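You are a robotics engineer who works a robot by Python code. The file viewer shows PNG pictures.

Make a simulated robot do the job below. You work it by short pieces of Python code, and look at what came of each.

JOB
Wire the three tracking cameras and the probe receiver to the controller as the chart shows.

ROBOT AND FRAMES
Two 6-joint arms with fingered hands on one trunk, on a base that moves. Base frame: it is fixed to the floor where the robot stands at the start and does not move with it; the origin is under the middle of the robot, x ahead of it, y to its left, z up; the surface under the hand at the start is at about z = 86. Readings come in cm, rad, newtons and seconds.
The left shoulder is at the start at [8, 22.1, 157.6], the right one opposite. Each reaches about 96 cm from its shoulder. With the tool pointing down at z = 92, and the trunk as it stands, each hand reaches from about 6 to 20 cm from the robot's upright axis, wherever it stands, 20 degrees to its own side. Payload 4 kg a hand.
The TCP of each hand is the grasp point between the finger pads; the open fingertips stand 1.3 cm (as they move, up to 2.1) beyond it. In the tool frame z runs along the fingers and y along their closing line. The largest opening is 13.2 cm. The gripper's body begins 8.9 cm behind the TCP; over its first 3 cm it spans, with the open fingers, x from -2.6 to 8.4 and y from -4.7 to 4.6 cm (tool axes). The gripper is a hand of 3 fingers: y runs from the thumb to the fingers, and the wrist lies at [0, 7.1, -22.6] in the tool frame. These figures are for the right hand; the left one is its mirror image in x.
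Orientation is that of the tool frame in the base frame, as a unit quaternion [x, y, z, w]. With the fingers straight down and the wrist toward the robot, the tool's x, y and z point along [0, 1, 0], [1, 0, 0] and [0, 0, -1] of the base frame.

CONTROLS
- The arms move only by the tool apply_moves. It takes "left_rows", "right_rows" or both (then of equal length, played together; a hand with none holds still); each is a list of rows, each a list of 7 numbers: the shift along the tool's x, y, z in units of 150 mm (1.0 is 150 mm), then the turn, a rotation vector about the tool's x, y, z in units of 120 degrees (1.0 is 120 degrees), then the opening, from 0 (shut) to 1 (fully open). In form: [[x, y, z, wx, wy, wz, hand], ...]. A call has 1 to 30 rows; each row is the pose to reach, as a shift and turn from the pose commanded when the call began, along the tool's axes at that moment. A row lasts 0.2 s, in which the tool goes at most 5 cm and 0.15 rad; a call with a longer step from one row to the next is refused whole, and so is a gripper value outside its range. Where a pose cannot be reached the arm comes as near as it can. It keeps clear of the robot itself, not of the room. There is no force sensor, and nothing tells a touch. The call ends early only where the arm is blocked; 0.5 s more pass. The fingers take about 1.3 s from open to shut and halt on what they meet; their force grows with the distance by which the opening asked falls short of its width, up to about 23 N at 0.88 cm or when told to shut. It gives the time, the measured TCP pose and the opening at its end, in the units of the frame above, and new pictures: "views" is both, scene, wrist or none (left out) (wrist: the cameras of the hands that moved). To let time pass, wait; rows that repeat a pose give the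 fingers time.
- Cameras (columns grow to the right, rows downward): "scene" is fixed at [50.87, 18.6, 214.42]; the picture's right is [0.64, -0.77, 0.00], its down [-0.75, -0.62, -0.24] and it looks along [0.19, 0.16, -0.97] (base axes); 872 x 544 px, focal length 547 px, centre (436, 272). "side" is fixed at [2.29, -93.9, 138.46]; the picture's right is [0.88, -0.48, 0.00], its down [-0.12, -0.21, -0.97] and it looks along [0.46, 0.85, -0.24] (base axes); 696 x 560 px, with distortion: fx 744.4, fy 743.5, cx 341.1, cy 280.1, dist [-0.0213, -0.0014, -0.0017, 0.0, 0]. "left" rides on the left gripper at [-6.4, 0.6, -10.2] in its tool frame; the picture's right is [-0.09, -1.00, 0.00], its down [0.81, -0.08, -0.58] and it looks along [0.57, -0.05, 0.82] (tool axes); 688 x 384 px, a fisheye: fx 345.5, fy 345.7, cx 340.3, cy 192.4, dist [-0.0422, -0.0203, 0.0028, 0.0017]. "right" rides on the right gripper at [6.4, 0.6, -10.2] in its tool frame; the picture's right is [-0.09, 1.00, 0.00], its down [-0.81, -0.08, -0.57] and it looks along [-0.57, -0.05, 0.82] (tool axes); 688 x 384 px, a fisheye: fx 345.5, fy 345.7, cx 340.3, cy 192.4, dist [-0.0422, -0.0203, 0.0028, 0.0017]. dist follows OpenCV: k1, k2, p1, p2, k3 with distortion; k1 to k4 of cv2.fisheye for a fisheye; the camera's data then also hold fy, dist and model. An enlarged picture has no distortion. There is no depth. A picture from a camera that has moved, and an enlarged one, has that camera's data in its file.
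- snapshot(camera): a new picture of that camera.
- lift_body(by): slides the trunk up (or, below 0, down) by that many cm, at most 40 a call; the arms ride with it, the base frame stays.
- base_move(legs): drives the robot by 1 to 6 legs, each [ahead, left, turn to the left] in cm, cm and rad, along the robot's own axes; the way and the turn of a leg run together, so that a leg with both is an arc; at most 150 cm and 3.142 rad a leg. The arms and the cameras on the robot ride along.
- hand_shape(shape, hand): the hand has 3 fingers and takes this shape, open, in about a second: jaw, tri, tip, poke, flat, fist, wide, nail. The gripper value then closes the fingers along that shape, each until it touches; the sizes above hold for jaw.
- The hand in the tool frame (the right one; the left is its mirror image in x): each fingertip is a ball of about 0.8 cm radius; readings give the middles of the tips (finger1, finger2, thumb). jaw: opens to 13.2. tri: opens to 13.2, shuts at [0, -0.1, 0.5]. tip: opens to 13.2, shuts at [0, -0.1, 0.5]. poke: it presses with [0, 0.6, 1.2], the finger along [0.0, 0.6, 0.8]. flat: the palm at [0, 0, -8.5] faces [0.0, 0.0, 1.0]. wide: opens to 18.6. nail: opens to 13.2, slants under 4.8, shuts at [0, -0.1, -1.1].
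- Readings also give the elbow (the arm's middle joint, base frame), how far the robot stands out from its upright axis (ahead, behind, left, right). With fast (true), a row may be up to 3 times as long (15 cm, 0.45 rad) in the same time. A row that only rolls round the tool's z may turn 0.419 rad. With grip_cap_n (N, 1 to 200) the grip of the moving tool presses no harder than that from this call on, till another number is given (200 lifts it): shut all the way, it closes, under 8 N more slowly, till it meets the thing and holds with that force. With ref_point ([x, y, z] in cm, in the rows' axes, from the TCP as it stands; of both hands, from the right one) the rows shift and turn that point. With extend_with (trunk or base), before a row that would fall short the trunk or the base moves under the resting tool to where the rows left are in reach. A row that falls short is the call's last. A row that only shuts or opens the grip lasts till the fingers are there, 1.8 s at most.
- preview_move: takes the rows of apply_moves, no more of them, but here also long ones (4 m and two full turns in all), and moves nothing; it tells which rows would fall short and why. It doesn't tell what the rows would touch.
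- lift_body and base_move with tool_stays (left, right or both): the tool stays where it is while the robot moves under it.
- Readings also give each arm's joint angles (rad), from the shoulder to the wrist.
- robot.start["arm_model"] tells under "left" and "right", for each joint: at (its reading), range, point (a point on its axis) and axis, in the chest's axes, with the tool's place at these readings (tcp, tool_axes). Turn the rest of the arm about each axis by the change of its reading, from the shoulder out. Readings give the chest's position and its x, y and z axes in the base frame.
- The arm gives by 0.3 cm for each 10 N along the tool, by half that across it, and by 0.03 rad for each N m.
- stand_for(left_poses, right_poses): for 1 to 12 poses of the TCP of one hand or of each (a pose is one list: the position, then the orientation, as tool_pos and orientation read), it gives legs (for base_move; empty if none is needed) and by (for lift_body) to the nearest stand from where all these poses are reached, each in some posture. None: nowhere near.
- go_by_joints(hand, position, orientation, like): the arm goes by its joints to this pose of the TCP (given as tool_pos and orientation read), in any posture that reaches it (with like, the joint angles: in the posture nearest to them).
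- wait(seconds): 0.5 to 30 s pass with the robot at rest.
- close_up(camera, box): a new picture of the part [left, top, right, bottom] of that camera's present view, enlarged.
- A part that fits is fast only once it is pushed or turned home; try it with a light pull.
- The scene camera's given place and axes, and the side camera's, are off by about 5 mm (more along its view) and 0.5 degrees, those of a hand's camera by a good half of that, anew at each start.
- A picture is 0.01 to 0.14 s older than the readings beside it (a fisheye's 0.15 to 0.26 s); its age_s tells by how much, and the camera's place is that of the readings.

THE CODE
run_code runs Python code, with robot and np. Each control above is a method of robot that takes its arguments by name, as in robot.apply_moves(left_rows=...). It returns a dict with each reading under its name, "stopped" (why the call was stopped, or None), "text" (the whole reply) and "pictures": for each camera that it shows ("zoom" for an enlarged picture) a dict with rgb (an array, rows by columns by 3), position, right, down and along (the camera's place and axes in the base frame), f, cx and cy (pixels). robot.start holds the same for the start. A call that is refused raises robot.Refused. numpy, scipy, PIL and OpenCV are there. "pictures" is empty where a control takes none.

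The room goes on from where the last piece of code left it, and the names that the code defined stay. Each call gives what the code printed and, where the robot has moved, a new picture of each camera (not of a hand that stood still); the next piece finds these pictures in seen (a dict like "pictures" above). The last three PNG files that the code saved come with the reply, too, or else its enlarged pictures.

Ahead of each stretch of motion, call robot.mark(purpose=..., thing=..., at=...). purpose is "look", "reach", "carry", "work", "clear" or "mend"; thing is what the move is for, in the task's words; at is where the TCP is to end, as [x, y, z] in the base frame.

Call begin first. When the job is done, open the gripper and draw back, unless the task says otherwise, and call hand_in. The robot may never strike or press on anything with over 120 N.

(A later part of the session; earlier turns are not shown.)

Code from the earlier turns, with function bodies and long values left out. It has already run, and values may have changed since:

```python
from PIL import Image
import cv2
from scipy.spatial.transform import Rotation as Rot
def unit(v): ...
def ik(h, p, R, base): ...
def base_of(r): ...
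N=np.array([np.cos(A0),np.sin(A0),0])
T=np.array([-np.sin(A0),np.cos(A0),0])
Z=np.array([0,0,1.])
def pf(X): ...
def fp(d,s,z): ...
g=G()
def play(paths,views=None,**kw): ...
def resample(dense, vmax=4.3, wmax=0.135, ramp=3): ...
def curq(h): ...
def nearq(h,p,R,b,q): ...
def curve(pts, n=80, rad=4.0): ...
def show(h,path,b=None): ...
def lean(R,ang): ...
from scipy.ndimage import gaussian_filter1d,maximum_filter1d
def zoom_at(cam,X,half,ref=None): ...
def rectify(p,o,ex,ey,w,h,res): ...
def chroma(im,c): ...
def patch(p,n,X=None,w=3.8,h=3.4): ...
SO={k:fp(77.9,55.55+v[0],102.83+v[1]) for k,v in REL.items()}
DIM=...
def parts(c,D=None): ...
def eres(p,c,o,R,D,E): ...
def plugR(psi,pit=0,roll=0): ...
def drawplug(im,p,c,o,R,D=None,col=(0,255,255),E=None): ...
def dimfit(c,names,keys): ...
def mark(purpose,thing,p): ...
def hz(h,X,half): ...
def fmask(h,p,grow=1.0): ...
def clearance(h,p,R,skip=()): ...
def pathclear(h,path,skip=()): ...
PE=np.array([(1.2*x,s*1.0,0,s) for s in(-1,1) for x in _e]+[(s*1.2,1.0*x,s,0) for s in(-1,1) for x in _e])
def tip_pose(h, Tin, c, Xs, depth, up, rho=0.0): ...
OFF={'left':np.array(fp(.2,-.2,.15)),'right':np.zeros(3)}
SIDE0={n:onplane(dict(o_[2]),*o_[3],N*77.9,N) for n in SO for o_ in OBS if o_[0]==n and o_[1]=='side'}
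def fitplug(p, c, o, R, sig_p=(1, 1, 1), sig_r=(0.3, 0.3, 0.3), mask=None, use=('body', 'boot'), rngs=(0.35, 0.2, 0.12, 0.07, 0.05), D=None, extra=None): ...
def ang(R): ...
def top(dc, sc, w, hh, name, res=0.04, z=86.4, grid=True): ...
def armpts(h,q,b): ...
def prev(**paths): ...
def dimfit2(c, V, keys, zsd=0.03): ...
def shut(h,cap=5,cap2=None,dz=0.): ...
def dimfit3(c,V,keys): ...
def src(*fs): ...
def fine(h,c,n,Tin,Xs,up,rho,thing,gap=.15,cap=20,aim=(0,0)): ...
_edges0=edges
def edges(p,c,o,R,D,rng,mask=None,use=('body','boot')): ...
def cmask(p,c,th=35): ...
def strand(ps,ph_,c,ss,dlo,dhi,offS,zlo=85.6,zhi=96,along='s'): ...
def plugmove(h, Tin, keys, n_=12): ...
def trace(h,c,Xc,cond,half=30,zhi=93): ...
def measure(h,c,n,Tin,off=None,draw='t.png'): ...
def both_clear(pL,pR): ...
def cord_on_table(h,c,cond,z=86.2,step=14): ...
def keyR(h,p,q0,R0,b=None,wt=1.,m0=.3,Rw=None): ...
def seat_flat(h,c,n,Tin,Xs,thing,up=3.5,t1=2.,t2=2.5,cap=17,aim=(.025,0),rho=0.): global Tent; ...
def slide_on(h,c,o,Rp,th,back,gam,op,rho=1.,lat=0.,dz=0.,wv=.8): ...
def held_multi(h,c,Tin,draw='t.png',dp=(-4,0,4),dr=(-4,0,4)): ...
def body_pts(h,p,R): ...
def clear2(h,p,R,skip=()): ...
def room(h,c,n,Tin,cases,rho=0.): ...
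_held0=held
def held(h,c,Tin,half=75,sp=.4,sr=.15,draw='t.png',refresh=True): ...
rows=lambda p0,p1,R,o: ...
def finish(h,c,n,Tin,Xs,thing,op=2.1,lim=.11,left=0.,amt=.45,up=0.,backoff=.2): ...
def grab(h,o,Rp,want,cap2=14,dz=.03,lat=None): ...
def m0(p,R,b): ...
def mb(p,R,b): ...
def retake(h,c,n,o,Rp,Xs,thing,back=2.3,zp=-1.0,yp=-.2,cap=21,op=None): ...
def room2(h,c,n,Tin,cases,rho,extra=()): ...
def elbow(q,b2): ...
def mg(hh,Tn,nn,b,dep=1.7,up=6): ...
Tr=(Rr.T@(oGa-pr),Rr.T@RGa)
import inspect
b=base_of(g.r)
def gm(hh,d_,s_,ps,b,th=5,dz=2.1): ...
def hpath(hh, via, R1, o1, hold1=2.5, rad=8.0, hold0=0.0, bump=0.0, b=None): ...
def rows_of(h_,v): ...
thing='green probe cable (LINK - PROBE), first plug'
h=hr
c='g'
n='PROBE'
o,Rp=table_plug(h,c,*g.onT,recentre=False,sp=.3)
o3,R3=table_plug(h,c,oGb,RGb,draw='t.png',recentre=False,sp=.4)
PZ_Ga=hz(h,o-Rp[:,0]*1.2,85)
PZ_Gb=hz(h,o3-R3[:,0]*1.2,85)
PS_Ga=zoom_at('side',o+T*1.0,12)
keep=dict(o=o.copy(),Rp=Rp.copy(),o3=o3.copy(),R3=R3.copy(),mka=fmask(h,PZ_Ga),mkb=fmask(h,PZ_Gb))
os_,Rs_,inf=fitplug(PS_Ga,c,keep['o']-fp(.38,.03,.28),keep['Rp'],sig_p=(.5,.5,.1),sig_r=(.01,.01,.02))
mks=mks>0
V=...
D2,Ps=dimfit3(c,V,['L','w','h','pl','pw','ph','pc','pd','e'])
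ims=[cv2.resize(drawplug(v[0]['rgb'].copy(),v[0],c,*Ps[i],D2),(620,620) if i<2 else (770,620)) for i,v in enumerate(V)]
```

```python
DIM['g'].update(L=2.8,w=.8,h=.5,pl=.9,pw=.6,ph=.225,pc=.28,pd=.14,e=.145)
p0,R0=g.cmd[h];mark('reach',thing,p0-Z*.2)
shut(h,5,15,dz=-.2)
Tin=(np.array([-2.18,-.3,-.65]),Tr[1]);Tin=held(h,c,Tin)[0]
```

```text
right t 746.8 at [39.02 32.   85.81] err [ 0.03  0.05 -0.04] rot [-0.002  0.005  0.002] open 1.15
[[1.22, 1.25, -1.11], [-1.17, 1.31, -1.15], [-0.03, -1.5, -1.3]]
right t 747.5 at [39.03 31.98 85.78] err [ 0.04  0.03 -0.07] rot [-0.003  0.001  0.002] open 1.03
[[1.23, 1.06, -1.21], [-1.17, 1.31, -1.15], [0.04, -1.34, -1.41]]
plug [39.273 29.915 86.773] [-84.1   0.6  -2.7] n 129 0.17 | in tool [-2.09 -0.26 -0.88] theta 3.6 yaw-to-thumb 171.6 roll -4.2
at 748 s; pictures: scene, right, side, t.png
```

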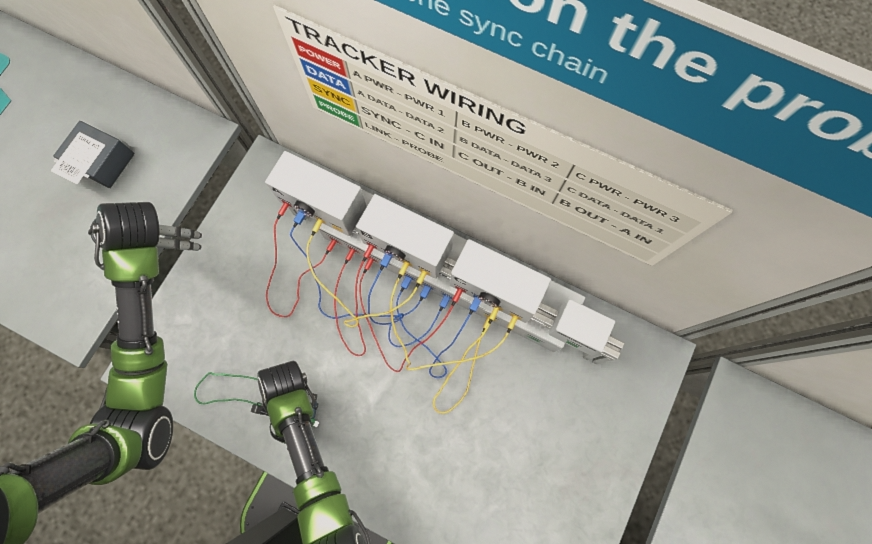

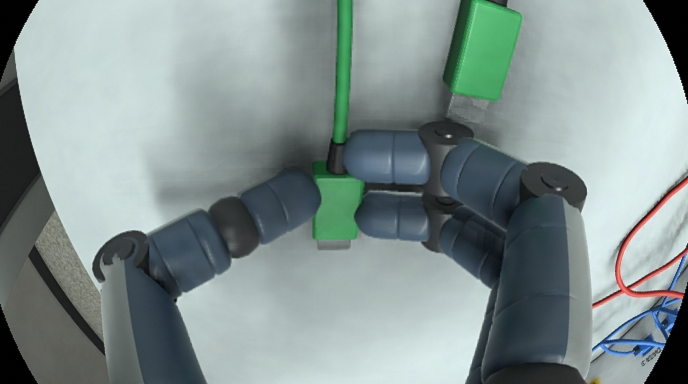

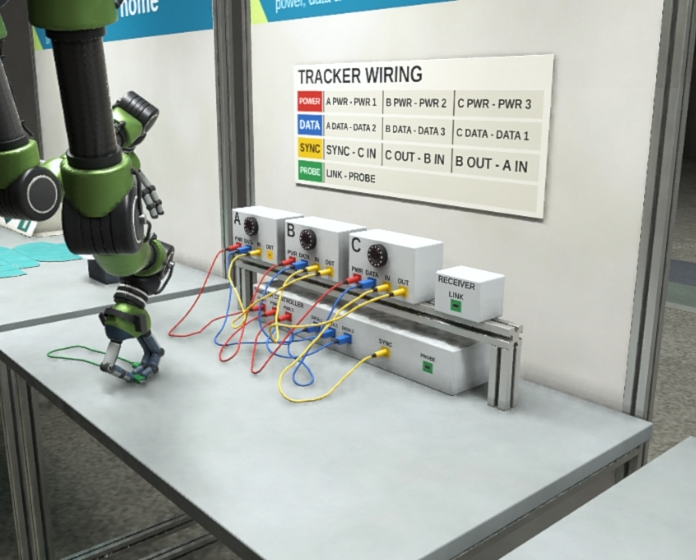

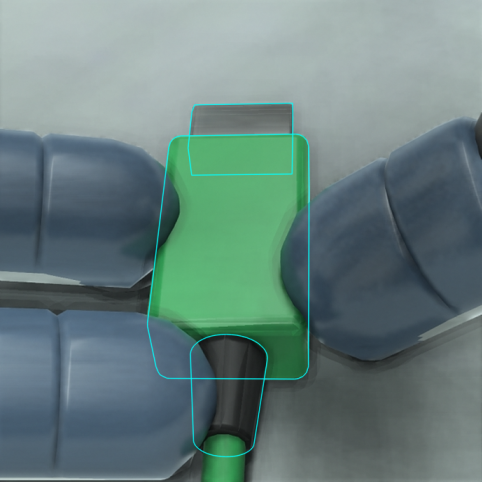

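```python
p0,R0=g.cmd[h];OFF['right']=fp(.1,0,.1)
pi_,Ri=tip_pose(h,Tin,c,SO[n]+OFF[h],-2.6,np.radians(2.5),0)
via=[p0+Z*2.0,fp(42,22,89.5),fp(48,3,91),fp(52,-27,92.5),fp(66,-15,92),pi_-N*3+Z*1.0,pi_]
dense=hpath(h,via,Ri,0.,hold0=1.8,hold1=2.5,rad=10,bump=0.0)
path=resample(dense,vmax=3.6);show(h,path);print(pathclear(h,path));q_=curq(h)
for i,k in enumerate(path):
    q_=nearq(h,k[0],k[1],b,q_)[0];o_=k[0]+k[1]@Tin[0];R_=k[1]@Tin[1]
    if i%2==0: print(i,pf(o_).round(1),ang(R_),q_.round(2),armpts(h,q_,b)[2].round(0),'to Gb %.1f'%np.linalg.norm(o_-R_[:,0]*3.8-fp(42.2,37.2,86.5)))
```

```text
right 30 rows; min margin 0.07 jump 0.17 q end [ 0.05  0.35  0.    0.98 -0.67 -1.17 -1.5 ] tilt max 34 zmin 87.0
{'dev': 3.61, 'lens': 5.33, 'plugs': 3.96, 'table': 1.24}
0 [39.3 29.8 88.1] [-84.2   0.4  -2.6] [-0.93  0.13  0.    1.22  0.39 -1.92  0.73] [ 13. -15. 121.] to Gb 5.2
2 [40.7 24.7 89.5] [-84.1  -5.9   3.7] [-0.81 -0.07  0.    1.52  0.33 -1.91  0.6 ] [  9. -22. 120.] to Gb 9.6
4 [42.6 17.8 90.2] [-85.   -9.9  10.6] [-0.62 -0.24  0.    1.71  0.24 -1.84  0.41] [  4. -25. 120.] to Gb 16.3
6 [44.6 11.  90.8] [-87.4 -10.8  16.2] [-0.38 -0.34  0.    1.81  0.15 -1.78  0.21] [  0. -26. 121.] to Gb 23.1
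8 [46.4  4.2 91.3] [-90.2  -9.9  21.2] [-0.12 -0.39  0.    1.85  0.06 -1.71  0.01] [ -2. -24. 121.] to Gb 30.1
10 [47.8 -2.8 91.8] [-92.2  -7.3  25.4] [ 0.13 -0.39  0.    1.86 -0.03 -1.65 -0.18] [ -2. -21. 121.] to Gb 37.1
12 [48.8 -9.8 92.3] [-92.5  -3.2  28.1] [ 0.34 -0.36  0.    1.84 -0.12 -1.59 -0.38] [ -1. -19. 121.] to Gb 44.1
14 [ 49.8 -16.8  92.8] [-90.5   2.   29. ] [ 0.52 -0.28  0.    1.79 -0.21 -1.52 -0.58] [  2. -19. 120.] to Gb 51.2
16 [ 51.6 -23.7  93.4] [-85.2   7.4  27.3] [ 0.64 -0.17  0.    1.69 -0.3  -1.46 -0.77] [  6. -21. 120.] to Gb 58.2
18 [ 57.2 -24.3  93.6] [-70.7  10.7  23.5] [ 0.57 -0.05  0.    1.57 -0.38 -1.41 -0.94] [ 10. -24. 120.] to Gb 60.0
20 [ 61.5 -21.2  93.6] [-55.2  12.3  19.1] [ 0.46  0.    0.    1.51 -0.44 -1.36 -1.07] [ 12. -24. 120.] to Gb 58.3
22 [ 65.5 -17.5  93.4] [-39.5  12.6  13.9] [ 0.35  0.06  0.    1.44 -0.5  -1.32 -1.2 ] [ 14. -25. 120.] to Gb 56.5
24 [ 68.5 -13.2  92.7] [-24.1  10.8   8.3] [ 0.23  0.12  0.    1.36 -0.56 -1.28 -1.33] [ 16. -24. 121.] to Gb 54.2
26 [70.4 -8.5 91.6] [-9.2  7.3  3.1] [ 0.12  0.18  0.    1.26 -0.62 -1.24 -1.46] [ 19. -24. 121.] to Gb 51.6
28 [73.4 -5.8 90.3] [0.  2.5 0. ] [ 0.05  0.3   0.    1.05 -0.66 -1.19 -1.52] [ 23. -23. 123.] to Gb 51.1
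at 748 s; pictures: none, as the robot has not moved
```

```python
def upath(hh,via,R1,o1=None,hold0=0.,hold1=0.,rad=8.,m6=.07,pw=1.,b=None,long=False):
    b=b or base_of(g.r);p0,R0=g.cmd[hh];o0=g.op[hh];o1=o0 if o1 is None else o1
    ps,s=curve([p0]+list(via),rad=rad,n=120);L=s[-1];n=len(s);w=Rot.from_matrix(R1@R0.T).as_rotvec()
    if long: w=w-unit(w)*2*np.pi
    Rs=[Rot.from_rotvec(w*np.clip((x-hold0)/(L-hold0-hold1),0,1)**pw).as_matrix()@R0 for x in s];need=np.zeros(n)
    for i in range(n):
        while need[i]<.7:
            o_=ik(hh,ps[i],lean(Rs[i],need[i]),b)
            if not o_ or abs(o_[0][0][5])<2.007-m6: break
            need[i]+=.01
    need=gaussian_filter1d(maximum_filter1d(need,7),2.5)*np.clip(np.minimum(np.arange(n),np.arange(n)[::-1])/3,0,1)
    return [(ps[i],lean(Rs[i],need[i]),o0+(o1-o0)*min(1,s[i]/L/.8)) for i in range(n)]
via=[p0+Z*1.9,fp(43,21,89.3),fp(49,3,90.5),fp(53,-25,92),fp(66,-14,92),pi_-N*3+Z*1.0,pi_]
path=resample(upath(h,via,Ri,0.,hold0=1.8,hold1=2.5,rad=10,pw=1.6),vmax=3.6);show(h,path);print(pathclear(h,path));q_=curq(h)
for i,k in enumerate(path):
    q_=nearq(h,k[0],k[1],b,q_)[0];o_=k[0]+k[1]@Tin[0];R_=k[1]@Tin[1]
    if i%2==0: print(i,pf(o_).round(1),ang(R_),q_.round(2),armpts(h,q_,b)[2].round(0),'to Gb %.1f'%np.linalg.norm(o_-R_[:,0]*3.8-fp(42.2,37.2,86.5)))
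prev(right=path[:30])
```

```text
right 26 rows; min margin 0.07 jump 0.18 q end [ 0.05  0.35  0.    0.98 -0.67 -1.17 -1.5 ] tilt max 15 zmin 87.0
{'dev': 3.61, 'lens': 5.33, 'plugs': 3.96, 'table': 1.27}
0 [39.2 29.8 88. ] [-84.2  -0.1  -0.7] [-0.94  0.11  0.    1.25  0.37 -1.9   0.74] [ 13. -16. 121.] to Gb 5.2
2 [40.9 24.8 89.4] [-83.1  -1.7   6. ] [-0.86 -0.05  0.    1.49  0.27 -1.9   0.66] [ 10. -21. 120.] to Gb 9.3
4 [43.3 18.3 90.2] [-79.9  -2.5   9.7] [-0.7  -0.17  0.    1.64  0.14 -1.92  0.42] [  6. -24. 120.] to Gb 15.7
6 [45.7 11.7 90.7] [-75.4  -2.7  10.6] [-0.48 -0.23  0.    1.71 -0.   -1.93  0.11] [  4. -25. 120.] to Gb 22.4
8 [48.   5.1 91.1] [-69.9  -2.5  10.3] [-0.24 -0.25  0.    1.74 -0.16 -1.92 -0.24] [  3. -24. 120.] to Gb 29.3
10 [49.9 -1.6 91.6] [-63.5  -1.7   7.3] [-0.03 -0.21  0.    1.71 -0.33 -1.9  -0.59] [  4. -23. 120.] to Gb 36.3
12 [51.5 -8.2 92. ] [-56.2   0.2   0.1] [ 0.1  -0.13  0.    1.63 -0.53 -1.87 -0.88] [  7. -22. 120.] to Gb 43.2
14 [ 52.7 -15.   92.4] [-47.9   0.8  -1.1] [ 0.28 -0.08  0.    1.6  -0.63 -1.71 -1.15] [  9. -23. 120.] to Gb 50.3
16 [ 54.5 -21.5  92.8] [-38.9   1.   -0.8] [ 0.44 -0.01  0.    1.53 -0.66 -1.52 -1.41] [ 11. -24. 120.] to Gb 57.4
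18 [ 60.7 -20.9  93.1] [-29.1   1.3  -0.5] [ 0.39  0.1   0.    1.41 -0.65 -1.43 -1.49] [ 15. -25. 121.] to Gb 58.7
20 [ 66.1 -16.   93. ] [-18.6   1.7  -0.3] [ 0.26  0.17  0.    1.32 -0.65 -1.38 -1.52] [ 18. -25. 121.] to Gb 56.2
22 [69.8 -9.9 91.9] [-7.5  2.2 -0.1] [ 0.13  0.21  0.    1.23 -0.65 -1.3  -1.54] [ 20. -24. 122.] to Gb 52.6
24 [73.4 -5.7 90.2] [-0.   2.5  0. ] [ 0.05  0.3   0.    1.05 -0.66 -1.19 -1.52] [ 23. -23. 123.] to Gb 51.1
every row is in reach
right fingertips at the last pose, as now bent (base frame): [[70.4, 10.7, 89.8], [72.5, 11.7, 90.0], [72.3, 8.8, 89.9]]
at 748 s; pictures: scene, side
```

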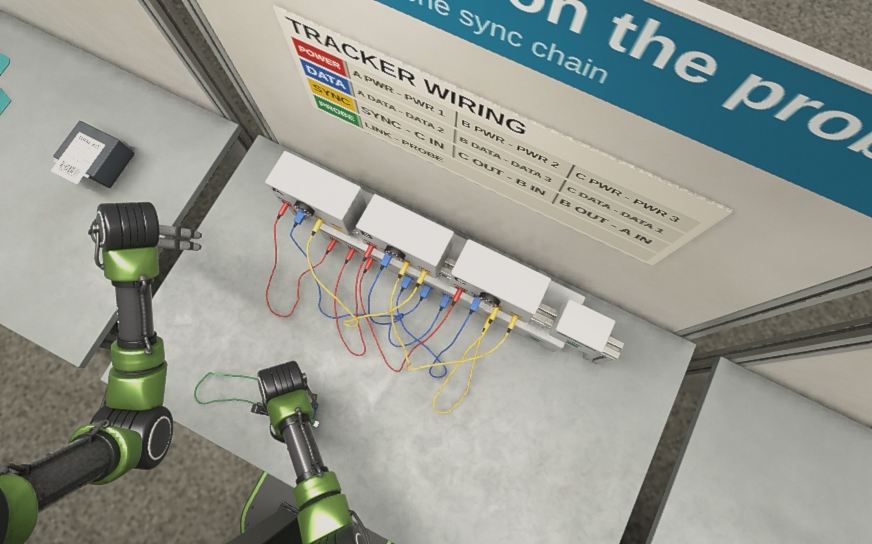

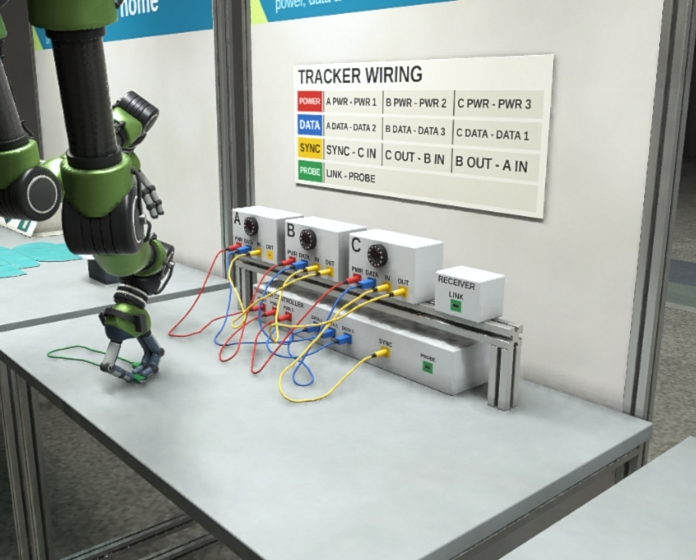

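```python
dense=upath(h,via,Ri,0.,hold0=1.8,hold1=2.5,rad=10,pw=1.6)
dd=[np.linalg.norm(k[0]+k[1]@(Tin[0]-Tin[1][:,0]*3.8)-fp(42.2,37.2,86.5)) for k in dense];i1=int(np.argmax(np.array(dd)>47))
pa=resample(dense[:i1+1],vmax=3.2,ramp=4)
mark('carry',thing,pi_);play({h:pa},grip_cap_n=16);print(g.r[h+'_fingertips'])
top(42,25,60,26,'t.png',res=.05)
```

```text
right t 751.6 at [ 50.91 -10.45  91.11] err [-0.02  0.02 -0.11] rot [-0.004  0.001  0.001] open 0.89
[[1.13, 1.02, -1.21], [-1.19, 1.31, -1.04], [-0.07, -1.19, -1.47]]
at 752 s; pictures: scene, right, side, t.png
```

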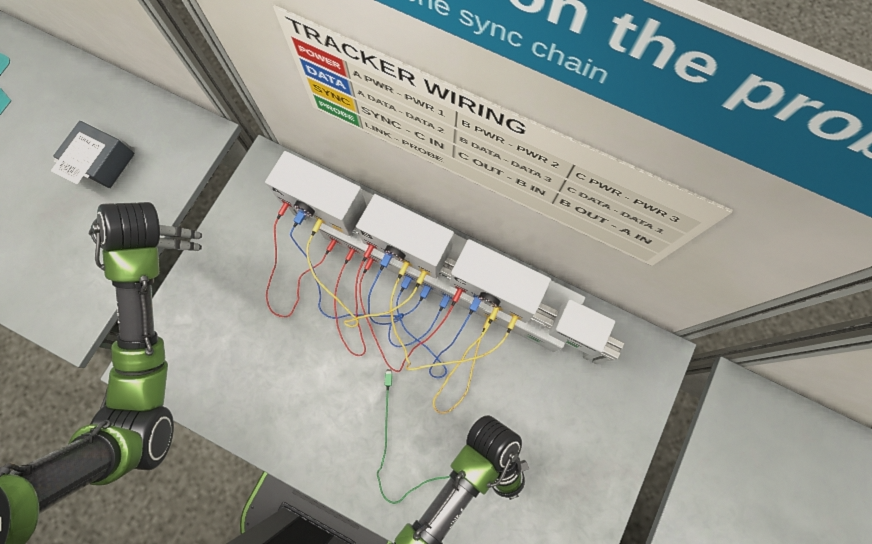

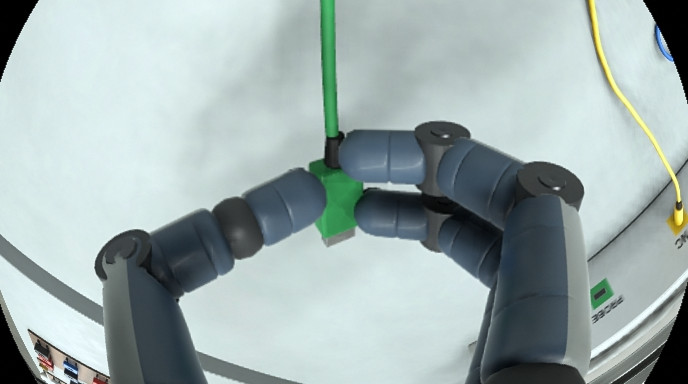

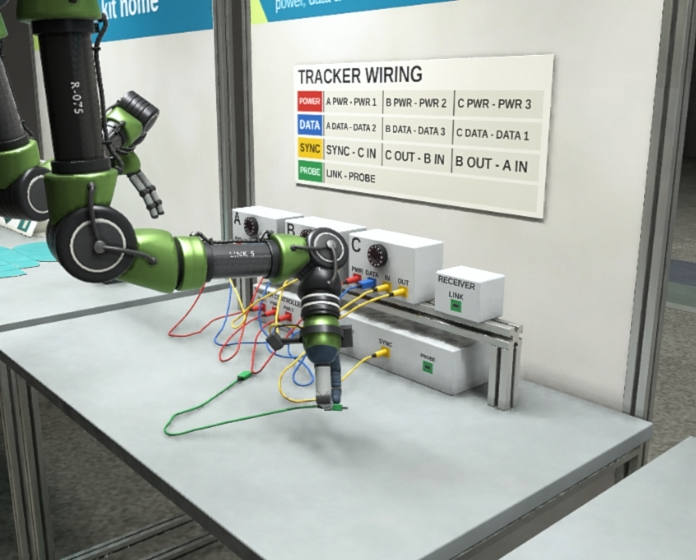

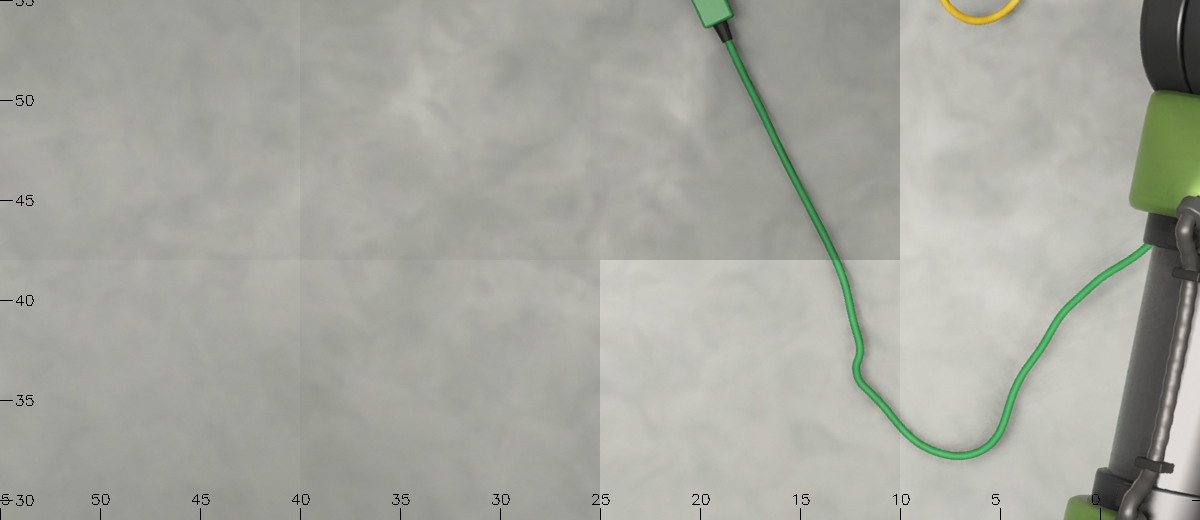

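```python
Tn,o,R=held_multi(h,c,Tin,dp=(-5,0,5),dr=(-30,-20,-10,10,20,30))
p_=zoom_at('side',o+T*1.5,20);Image.fromarray(p_['rgb']).save('s2.png')
top(47,8,36,36,'s.png',res=.045)
```

```text
[ 52.004 -12.004  91.604] [-47.2  -0.  -25.1] 114 0.28 [-2.07 -0.13 -0.53] [ 152.4   -4.4 -175.7]
[ 52.001 -12.002  91.608] [-47.3   0.  -25.6] 112 0.29 [-2.07 -0.13 -0.54] [ 151.9   -4.4 -175.7]
[ 52.005 -12.004  91.604] [-47.2   0.  -25.4] 113 0.3 [-2.08 -0.13 -0.53] [ 152.1   -4.4 -175.7]
[ 52.    -11.999  91.61 ] [-47.2  -0.1 -25.3] 112 0.3 [-2.07 -0.13 -0.54] [ 152.2   -4.5 -175.7]
at 752 s; pictures: t.png, s2.png, s.png
```

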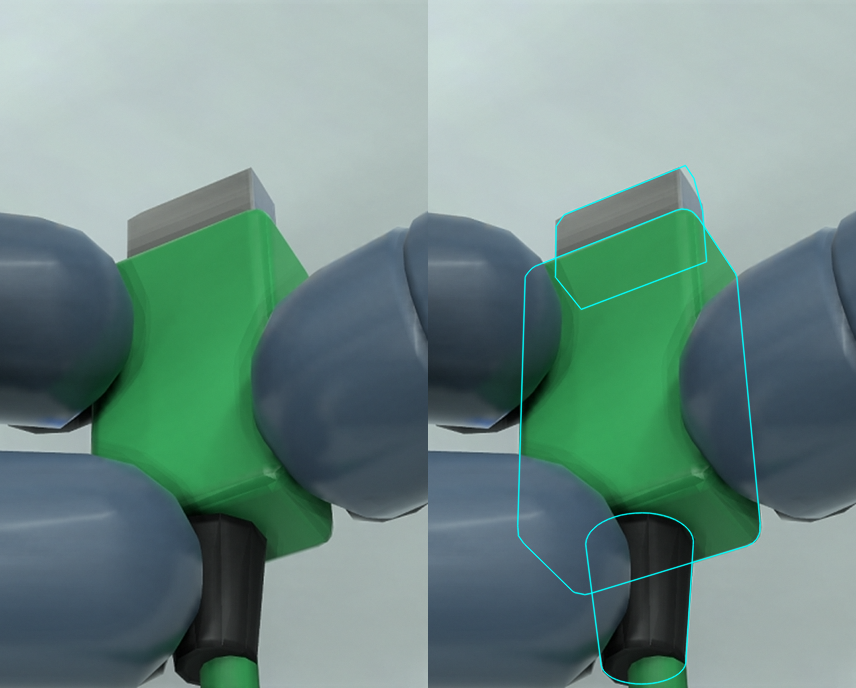

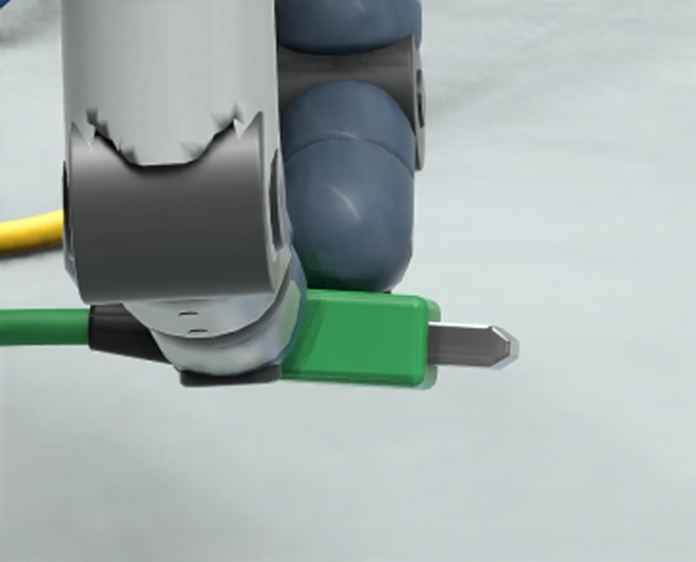

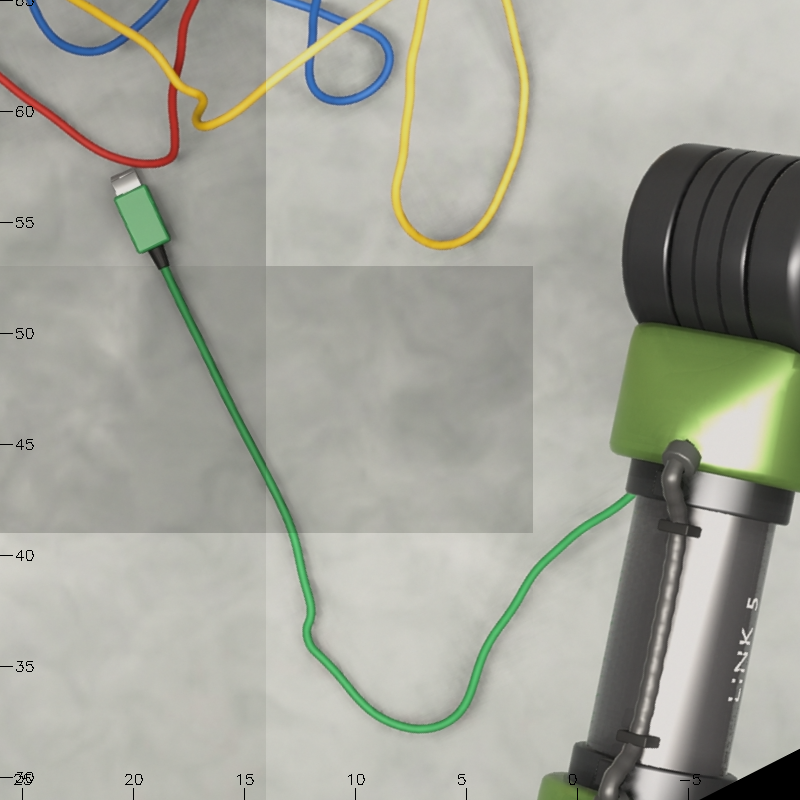

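```python
Tin=Tn
for dep,up in((-2.6,2.5),(-.2,3),(.95,5)):
    p_,R_=tip_pose(h,Tin,c,SO[n],dep,np.radians(up),0);print(clearance(h,p_,R_),[(x[0].round(2),round(x[1],2)) for x in ik(h,p_,R_,b)][:1])
pi_,Ri=tip_pose(h,Tin,c,SO[n]+OFF[h],-2.6,np.radians(2.5),0)
via=[fp(53,-25,92),fp(66,-14,92),pi_-N*3+Z*1.0,pi_]
dense=upath(h,via,Ri,0.,hold0=0,hold1=8,rad=9,pw=.9)
path=resample(dense,vmax=3.0);show(h,path);print(pathclear(h,path));q_=curq(h)
for i,k in enumerate(path):
    q_=nearq(h,k[0],k[1],b,q_)[0];o_=k[0]+k[1]@Tin[0];R_=k[1]@Tin[1]
    if i%2==0: print(i,pf(o_).round(1),ang(R_),q_.round(2),armpts(h,q_,b)[2].round(0))
prev(right=path[:30])
```

```text
{'dev': 3.75, 'lens': 12.41, 'plugs': 6.62, 'table': 2.59} [(array([ 0.23,  0.39,  0.  ,  0.93, -0.2 , -1.12, -1.75]), np.float64(0.56))]
{'dev': 1.36, 'lens': 11.52, 'plugs': 6.23, 'table': 2.57} [(array([ 0.22,  0.48,  0.  ,  0.78, -0.21, -1.06, -1.72]), np.float64(0.42))]
{'dev': 0.24, 'lens': 11.36, 'plugs': 6.31, 'table': 2.47} [(array([ 0.22,  0.5 ,  0.  ,  0.74, -0.2 , -1.01, -1.71]), np.float64(0.38))]
right 15 rows; min margin 0.25 jump 0.17 q end [ 0.23  0.39  0.    0.93 -0.2  -1.13 -1.75] tilt max 28 zmin 89.2
{'dev': 3.65, 'lens': 12.39, 'plugs': 6.51, 'table': 2.69}
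0 [ 52.5 -12.9  92. ] [-45.3  -0.3 -23.8] [ 0.24 -0.1   0.    1.62 -0.6  -1.75 -1.1 ] [  8. -22. 120.]
2 [ 53.3 -17.5  92.2] [-36.5  -1.2 -19.2] [ 0.42 -0.08  0.    1.61 -0.56 -1.57 -1.38] [  9. -23. 120.]
4 [ 55.9 -22.4  92.5] [-27.   -1.5 -14.1] [ 0.57  0.03  0.    1.51 -0.46 -1.42 -1.67] [ 12. -25. 120.]
6 [ 61.3 -20.4  92.6] [-18.   -0.9  -9.2] [ 0.52  0.13  0.    1.4  -0.36 -1.36 -1.76] [ 16. -27. 121.]
8 [ 65.8 -16.3  92.6] [-9.4  0.3 -4.7] [ 0.45  0.2   0.    1.3  -0.27 -1.31 -1.83] [ 18. -27. 122.]
10 [ 69.2 -11.3  92. ] [-1.1  2.2 -0.5] [ 0.37  0.25  0.    1.2  -0.17 -1.24 -1.9 ] [ 20. -27. 122.]
12 [71.8 -6.3 90.8] [-0.   2.5  0. ] [ 0.26  0.3   0.    1.1  -0.19 -1.2  -1.79] [ 22. -26. 123.]
14 [74.5 -5.7 89.9] [-0.   2.5  0. ] [ 0.23  0.39  0.    0.93 -0.2  -1.13 -1.75] [ 26. -27. 124.]
every row is in reach
right fingertips at the last pose, as now bent (base frame): [[70.5, 10.4, 90.4], [72.7, 11.3, 90.7], [72.3, 8.7, 89.8]]
at 752 s; pictures: scene, side
```

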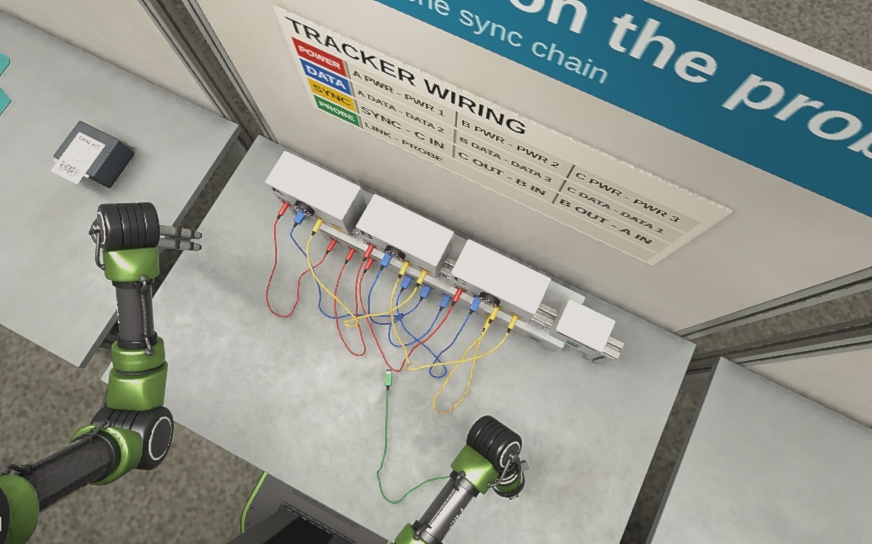

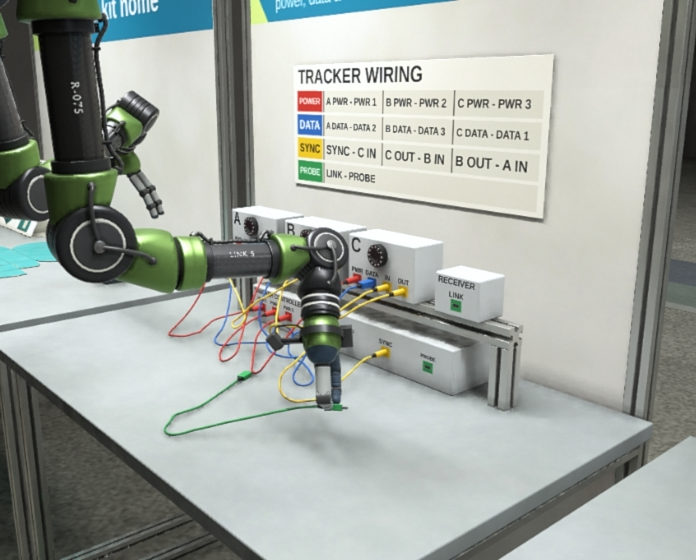

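```python
ds_=np.array([pf(k[0])[0] for k in dense]);i1=int(np.argmax(ds_>57))
pa=resample(dense[:i1+1],vmax=2.6,ramp=3)
mark('carry',thing,pi_);play({h:pa},grip_cap_n=16);print(g.r[h+'_fingertips'])
top(47,0,50,36,'s.png',res=.05)
```

```text
right t 753.7 at [ 57.04 -21.26  91.95] err [ 0.04 -0.1  -0.03] rot [-0.005 -0.003 -0.001] open 0.84
[[1.13, 1.02, -1.21], [-1.19, 1.31, -1.04], [0.04, -1.12, -1.41]]
at 754 s; pictures: scene, right, side, s.png
```

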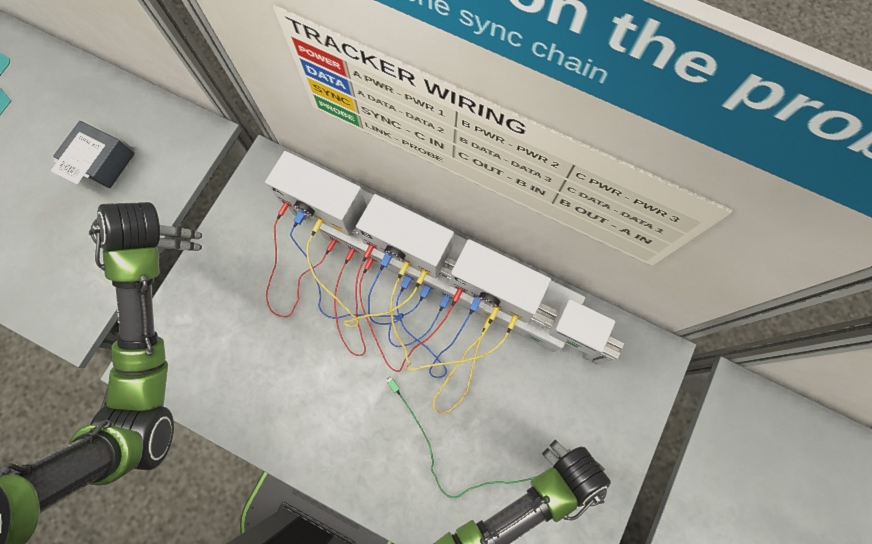

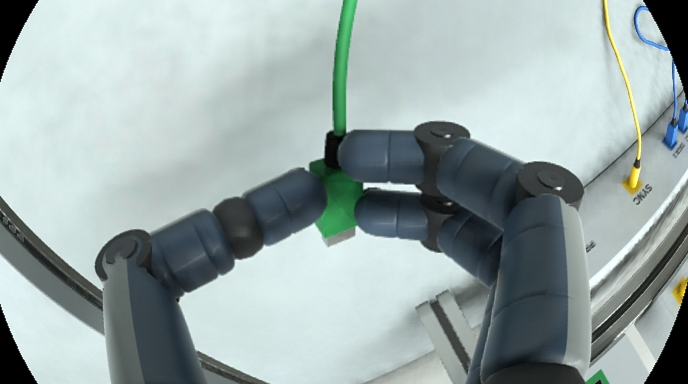

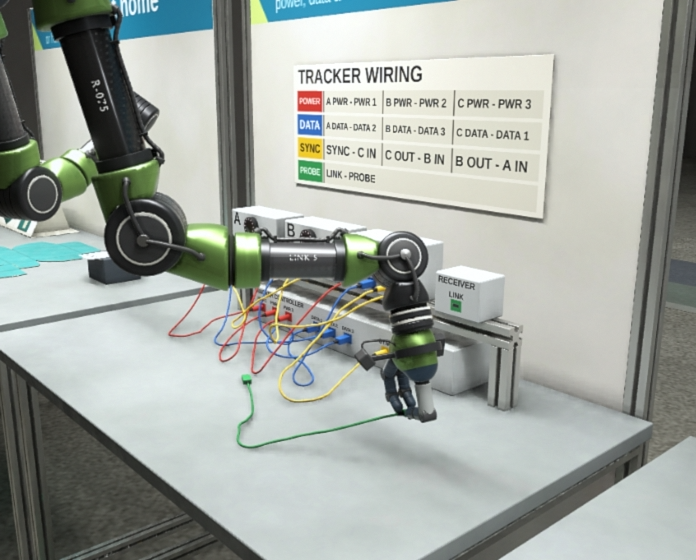

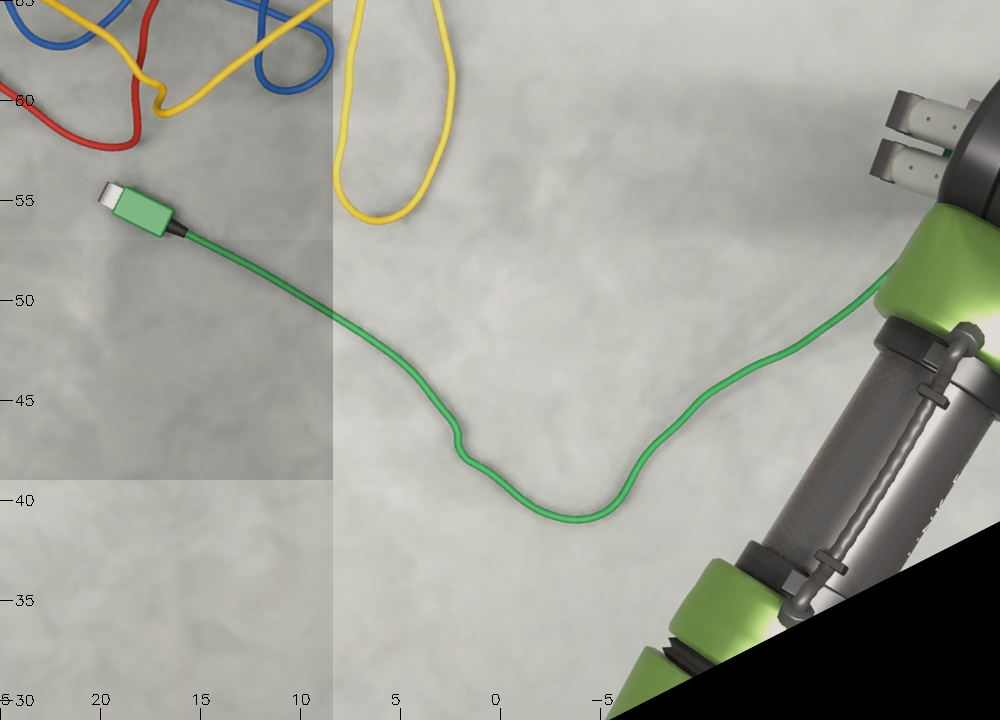

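```python
pb=resample(dense[i1:],vmax=2.8,ramp=3)
play({h:pb},grip_cap_n=16);print(g.r[h+'_fingertips'])
g.bias,g.bsd=.015,.012;g.nopin=False
Tin,o,R=held_multi(h,c,Tin,draw='s.png')
Tin,Xs,o,R=measure(h,c,n,Tin,OFF[h])
```

```text
right t 756.6 at [72.54 -5.51 89.13] err [ 0.04 -0.11 -0.03] rot [-0.004 -0.003 -0.   ] open 0.84
[[1.13, 1.02, -1.21], [-1.19, 1.31, -1.04], [0.04, -1.12, -1.41]]
[74.346 -5.95  89.733] [ 0.2  2.8 -0.7] 93 0.15 [-2.05 -0.11 -0.55] [ 151.8   -4.4 -176. ]
[74.35  -5.949 89.73 ] [ 0.2  2.8 -0.7] 93 0.16 [-2.06 -0.11 -0.55] [ 151.8   -4.4 -176. ]
[74.346 -5.95  89.733] [ 0.2  2.8 -0.6] 93 0.17 [-2.06 -0.11 -0.55] [ 151.9   -4.4 -176. ]
[74.355 -5.948 89.727] [ 0.2  2.9 -0.7] 93 0.17 [-2.06 -0.11 -0.54] [ 151.8   -4.3 -176. ]
plug [74.348 -5.949 89.731] [ 0.2  2.8 -0.6] n 95 0.15 | in tool [-2.06 -0.11 -0.55] theta 4.4 yaw-to-thumb 176.1 roll -28.1
socket PROBE [78.018 -6.215 90.232] off [ 0.118 -0.515  0.422] rot [-0.003  0.001  0.006] bias 0.014 [('PROBE', 56), ('DATA3', 20), ('DATA2', 14)] med 0.16 [0.09  0.048 0.054]
socket - tip (ahead,left,up) [ 2.77  -0.269  0.457]
at 757 s; pictures: scene, right, side, s.png, t.png
```

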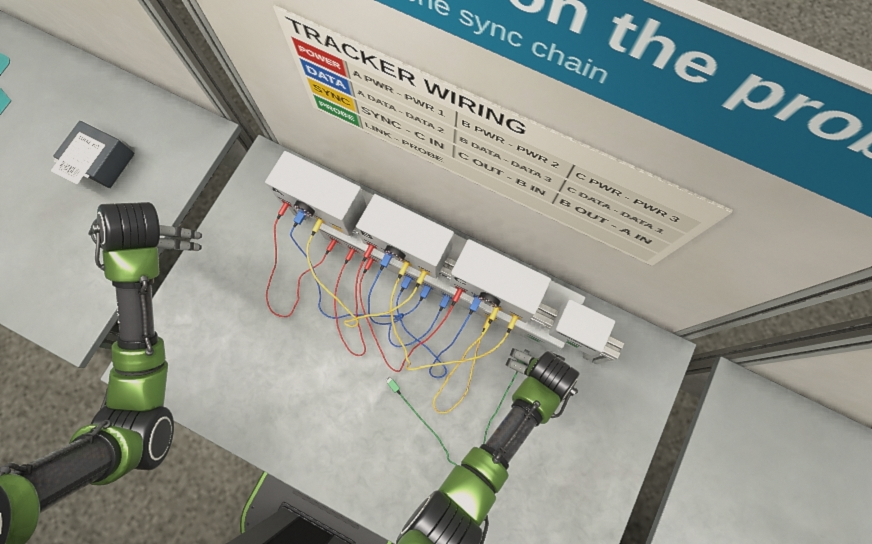

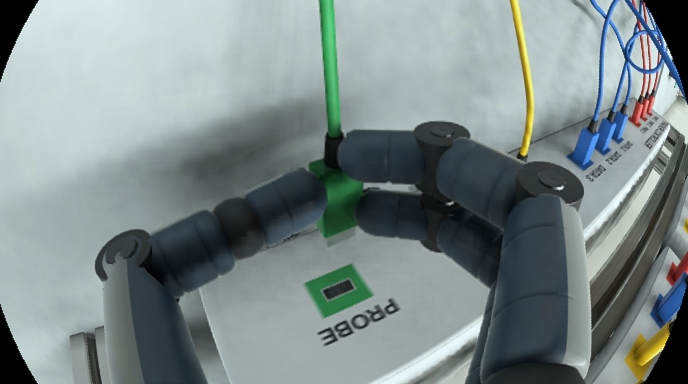

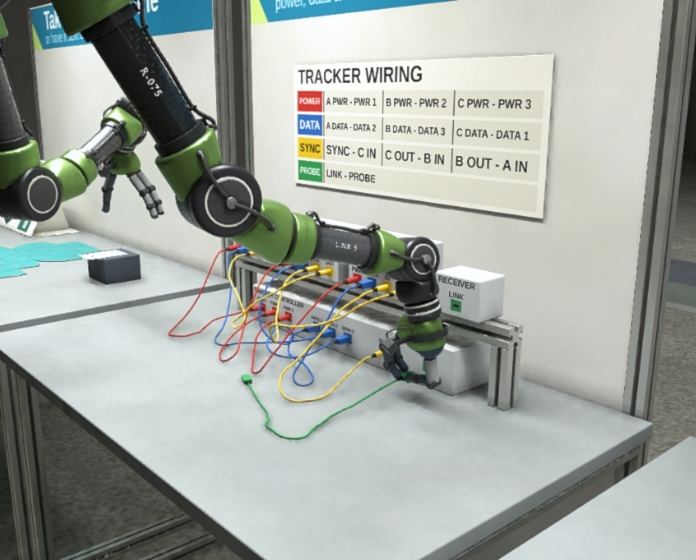

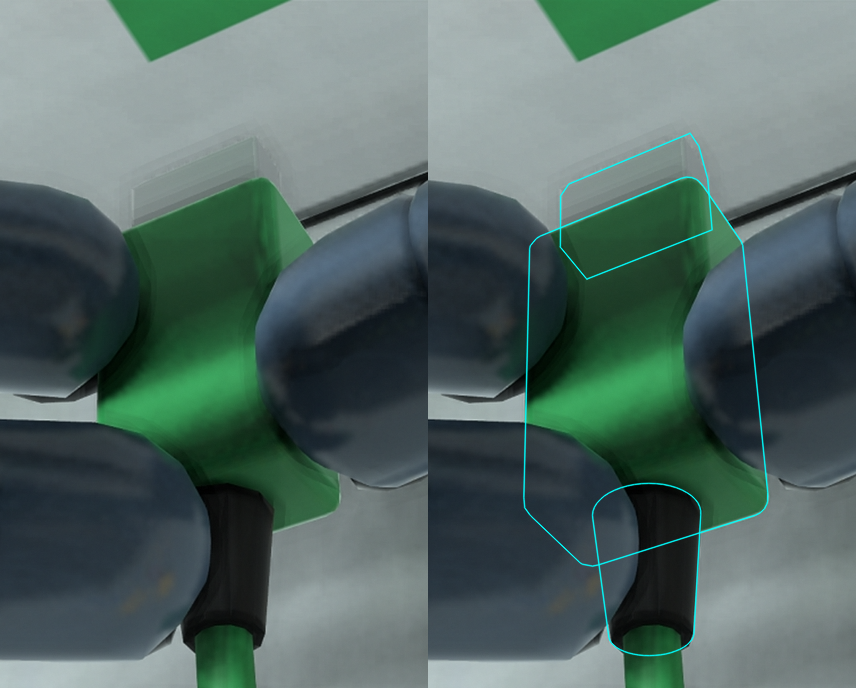

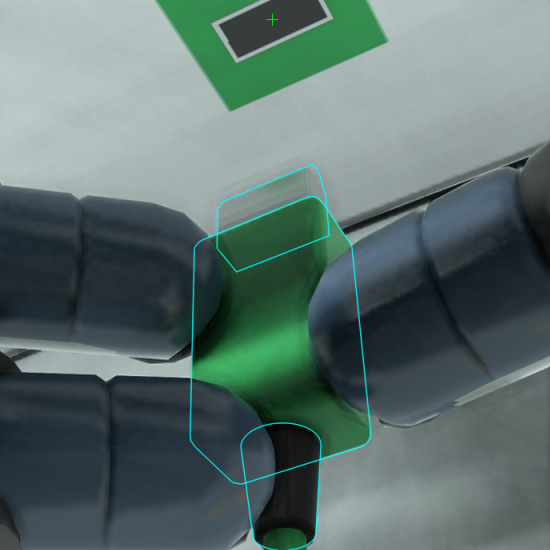

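```python
p_=zoom_at('side',o-N*1.5,24);Image.fromarray(p_['rgb']).save('s2.png')
print(PE[:8],np.abs(PE[:,:2]).max(0),{k:pf(v).round(2) for k,v in SIDE0.items()})
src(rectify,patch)
pz=hz(h,Xs,45);Image.fromarray(pz['rgb'][::-1,::-1]).save('s.png')
```

```text
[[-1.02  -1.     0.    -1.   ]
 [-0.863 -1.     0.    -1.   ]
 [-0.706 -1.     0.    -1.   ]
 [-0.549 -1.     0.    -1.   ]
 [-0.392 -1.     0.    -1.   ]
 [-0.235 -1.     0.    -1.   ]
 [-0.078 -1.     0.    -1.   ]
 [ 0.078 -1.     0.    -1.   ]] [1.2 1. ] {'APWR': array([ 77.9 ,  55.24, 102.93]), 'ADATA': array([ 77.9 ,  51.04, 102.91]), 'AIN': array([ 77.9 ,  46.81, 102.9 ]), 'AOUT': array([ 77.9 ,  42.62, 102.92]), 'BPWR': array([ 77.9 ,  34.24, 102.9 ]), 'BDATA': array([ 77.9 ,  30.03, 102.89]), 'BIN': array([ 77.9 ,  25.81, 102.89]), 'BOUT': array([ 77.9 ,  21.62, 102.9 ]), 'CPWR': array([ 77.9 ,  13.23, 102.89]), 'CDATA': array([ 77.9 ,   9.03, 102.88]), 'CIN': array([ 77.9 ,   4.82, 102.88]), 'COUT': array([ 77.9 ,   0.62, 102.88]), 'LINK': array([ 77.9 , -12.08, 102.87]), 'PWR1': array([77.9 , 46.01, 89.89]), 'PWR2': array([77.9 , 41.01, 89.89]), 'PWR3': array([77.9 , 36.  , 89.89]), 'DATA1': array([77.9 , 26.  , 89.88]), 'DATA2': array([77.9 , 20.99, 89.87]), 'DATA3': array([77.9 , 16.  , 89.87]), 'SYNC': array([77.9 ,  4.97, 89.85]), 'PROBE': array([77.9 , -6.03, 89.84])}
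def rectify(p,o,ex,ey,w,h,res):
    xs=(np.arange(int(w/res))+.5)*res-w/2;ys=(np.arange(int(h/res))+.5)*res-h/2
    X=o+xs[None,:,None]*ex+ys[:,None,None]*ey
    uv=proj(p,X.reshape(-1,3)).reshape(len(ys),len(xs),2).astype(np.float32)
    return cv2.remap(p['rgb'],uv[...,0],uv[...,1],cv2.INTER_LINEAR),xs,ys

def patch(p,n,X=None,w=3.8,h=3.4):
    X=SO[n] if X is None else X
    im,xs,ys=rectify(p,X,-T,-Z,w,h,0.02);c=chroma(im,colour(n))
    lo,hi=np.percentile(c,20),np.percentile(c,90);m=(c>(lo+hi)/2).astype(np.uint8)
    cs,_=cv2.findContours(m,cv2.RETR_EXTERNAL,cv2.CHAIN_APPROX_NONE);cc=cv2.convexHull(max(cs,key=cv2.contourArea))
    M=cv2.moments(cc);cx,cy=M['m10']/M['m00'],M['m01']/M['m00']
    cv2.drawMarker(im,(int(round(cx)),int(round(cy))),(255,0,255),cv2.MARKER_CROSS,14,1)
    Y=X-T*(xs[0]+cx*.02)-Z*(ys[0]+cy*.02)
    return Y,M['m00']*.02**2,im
at 757 s; pictures: s2.png, s.png
```

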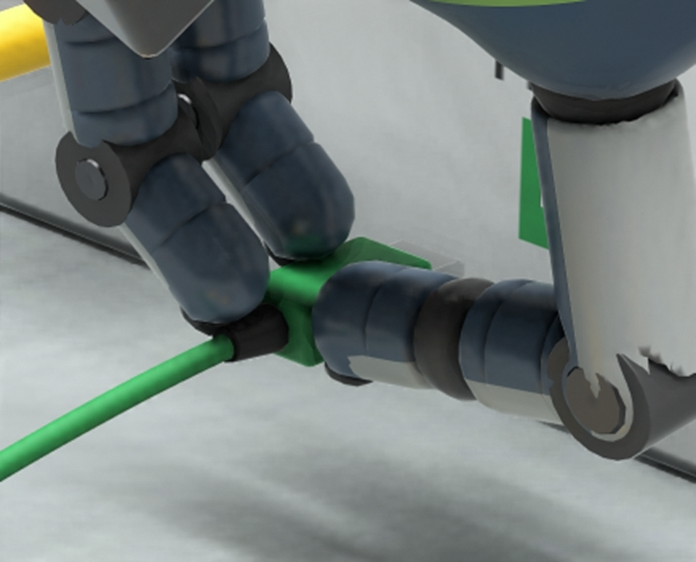

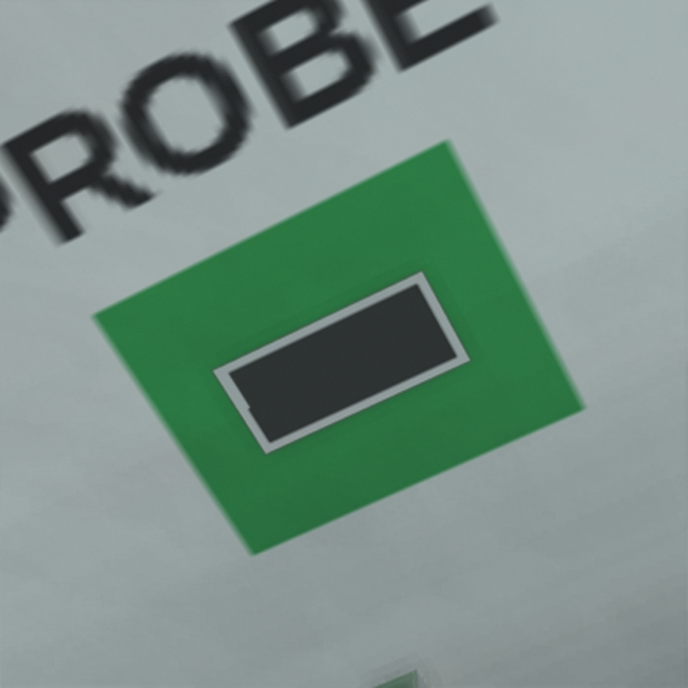

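```python
def rectedges(p,X,show=None):
    im,xs,ys=rectify(p,X,-T,-Z,3.2,2.8,.005);f=im.astype(float);lum=f.mean(2);ch=chroma(im,'g');out={}
    def cross(v,t,lo,hi,sgn):
        gr=gaussian_filter1d(v,3,order=1)*sgn;k=np.where((t>lo)&(t<hi))[0];j=k[np.argmax(gr[k])];w=np.arange(j-8,j+9);w=w[(w>=0)&(w<len(t))];ww=np.clip(gr[w]-gr[j]*.4,0,None);return (t[w]*ww).sum()/ww.sum()
    cx,cy=len(xs)//2,len(ys)//2
    for nm,L_,C_,t,(a,b_,c_) in(('w',lum[cy-30:cy+30].mean(0),ch[cy-30:cy+30].mean(0),xs,(.68,.76,1.2)),('h',lum[:,cx-80:cx+80].mean(1),ch[:,cx-80:cx+80].mean(1),ys,(.3,.38,1.))):
        i=(cross(L_,t,-a-.14,-a+.14,-1),cross(L_,t,a-.14,a+.14,1));o_=(cross(C_,t,-b_-.14,-b_+.14,-1),cross(C_,t,b_-.14,b_+.14,1));q=(cross(C_,t,-c_-.2,-c_+.2,1),cross(C_,t,c_-.2,c_+.2,-1))
        out[nm]=[(round((e[1]-e[0])/2,3),round((e[1]+e[0])/2,3)) for e in(i,o_,q)]
    return out,im
p_=zoom_at('side',SIDE0['LINK'],12);r1,im1=rectedges(p_,SIDE0['LINK']);print('side LINK',r1)
r2,im2=rectedges(pz,Xs);print('hand PROBE',r2)
Image.fromarray(np.hstack([im1,im2])).save('s.png')
```

```text
side LINK {'w': [(np.float64(0.662), np.float64(-0.015)), (np.float64(0.736), np.float64(-0.02)), (np.float64(1.208), np.float64(0.02))], 'h': [(np.float64(0.283), np.float64(0.017)), (np.float64(0.352), np.float64(0.017)), (np.float64(1.018), np.float64(0.004))]}
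hand PROBE {'w': [(np.float64(0.666), np.float64(-0.012)), (np.float64(0.737), np.float64(-0.018)), (np.float64(1.212), np.float64(-0.002))], 'h': [(np.float64(0.285), np.float64(0.013)), (np.float64(0.351), np.float64(0.013)), (np.float64(1.014), np.float64(0.002))]}
at 757 s; pictures: s.png
```

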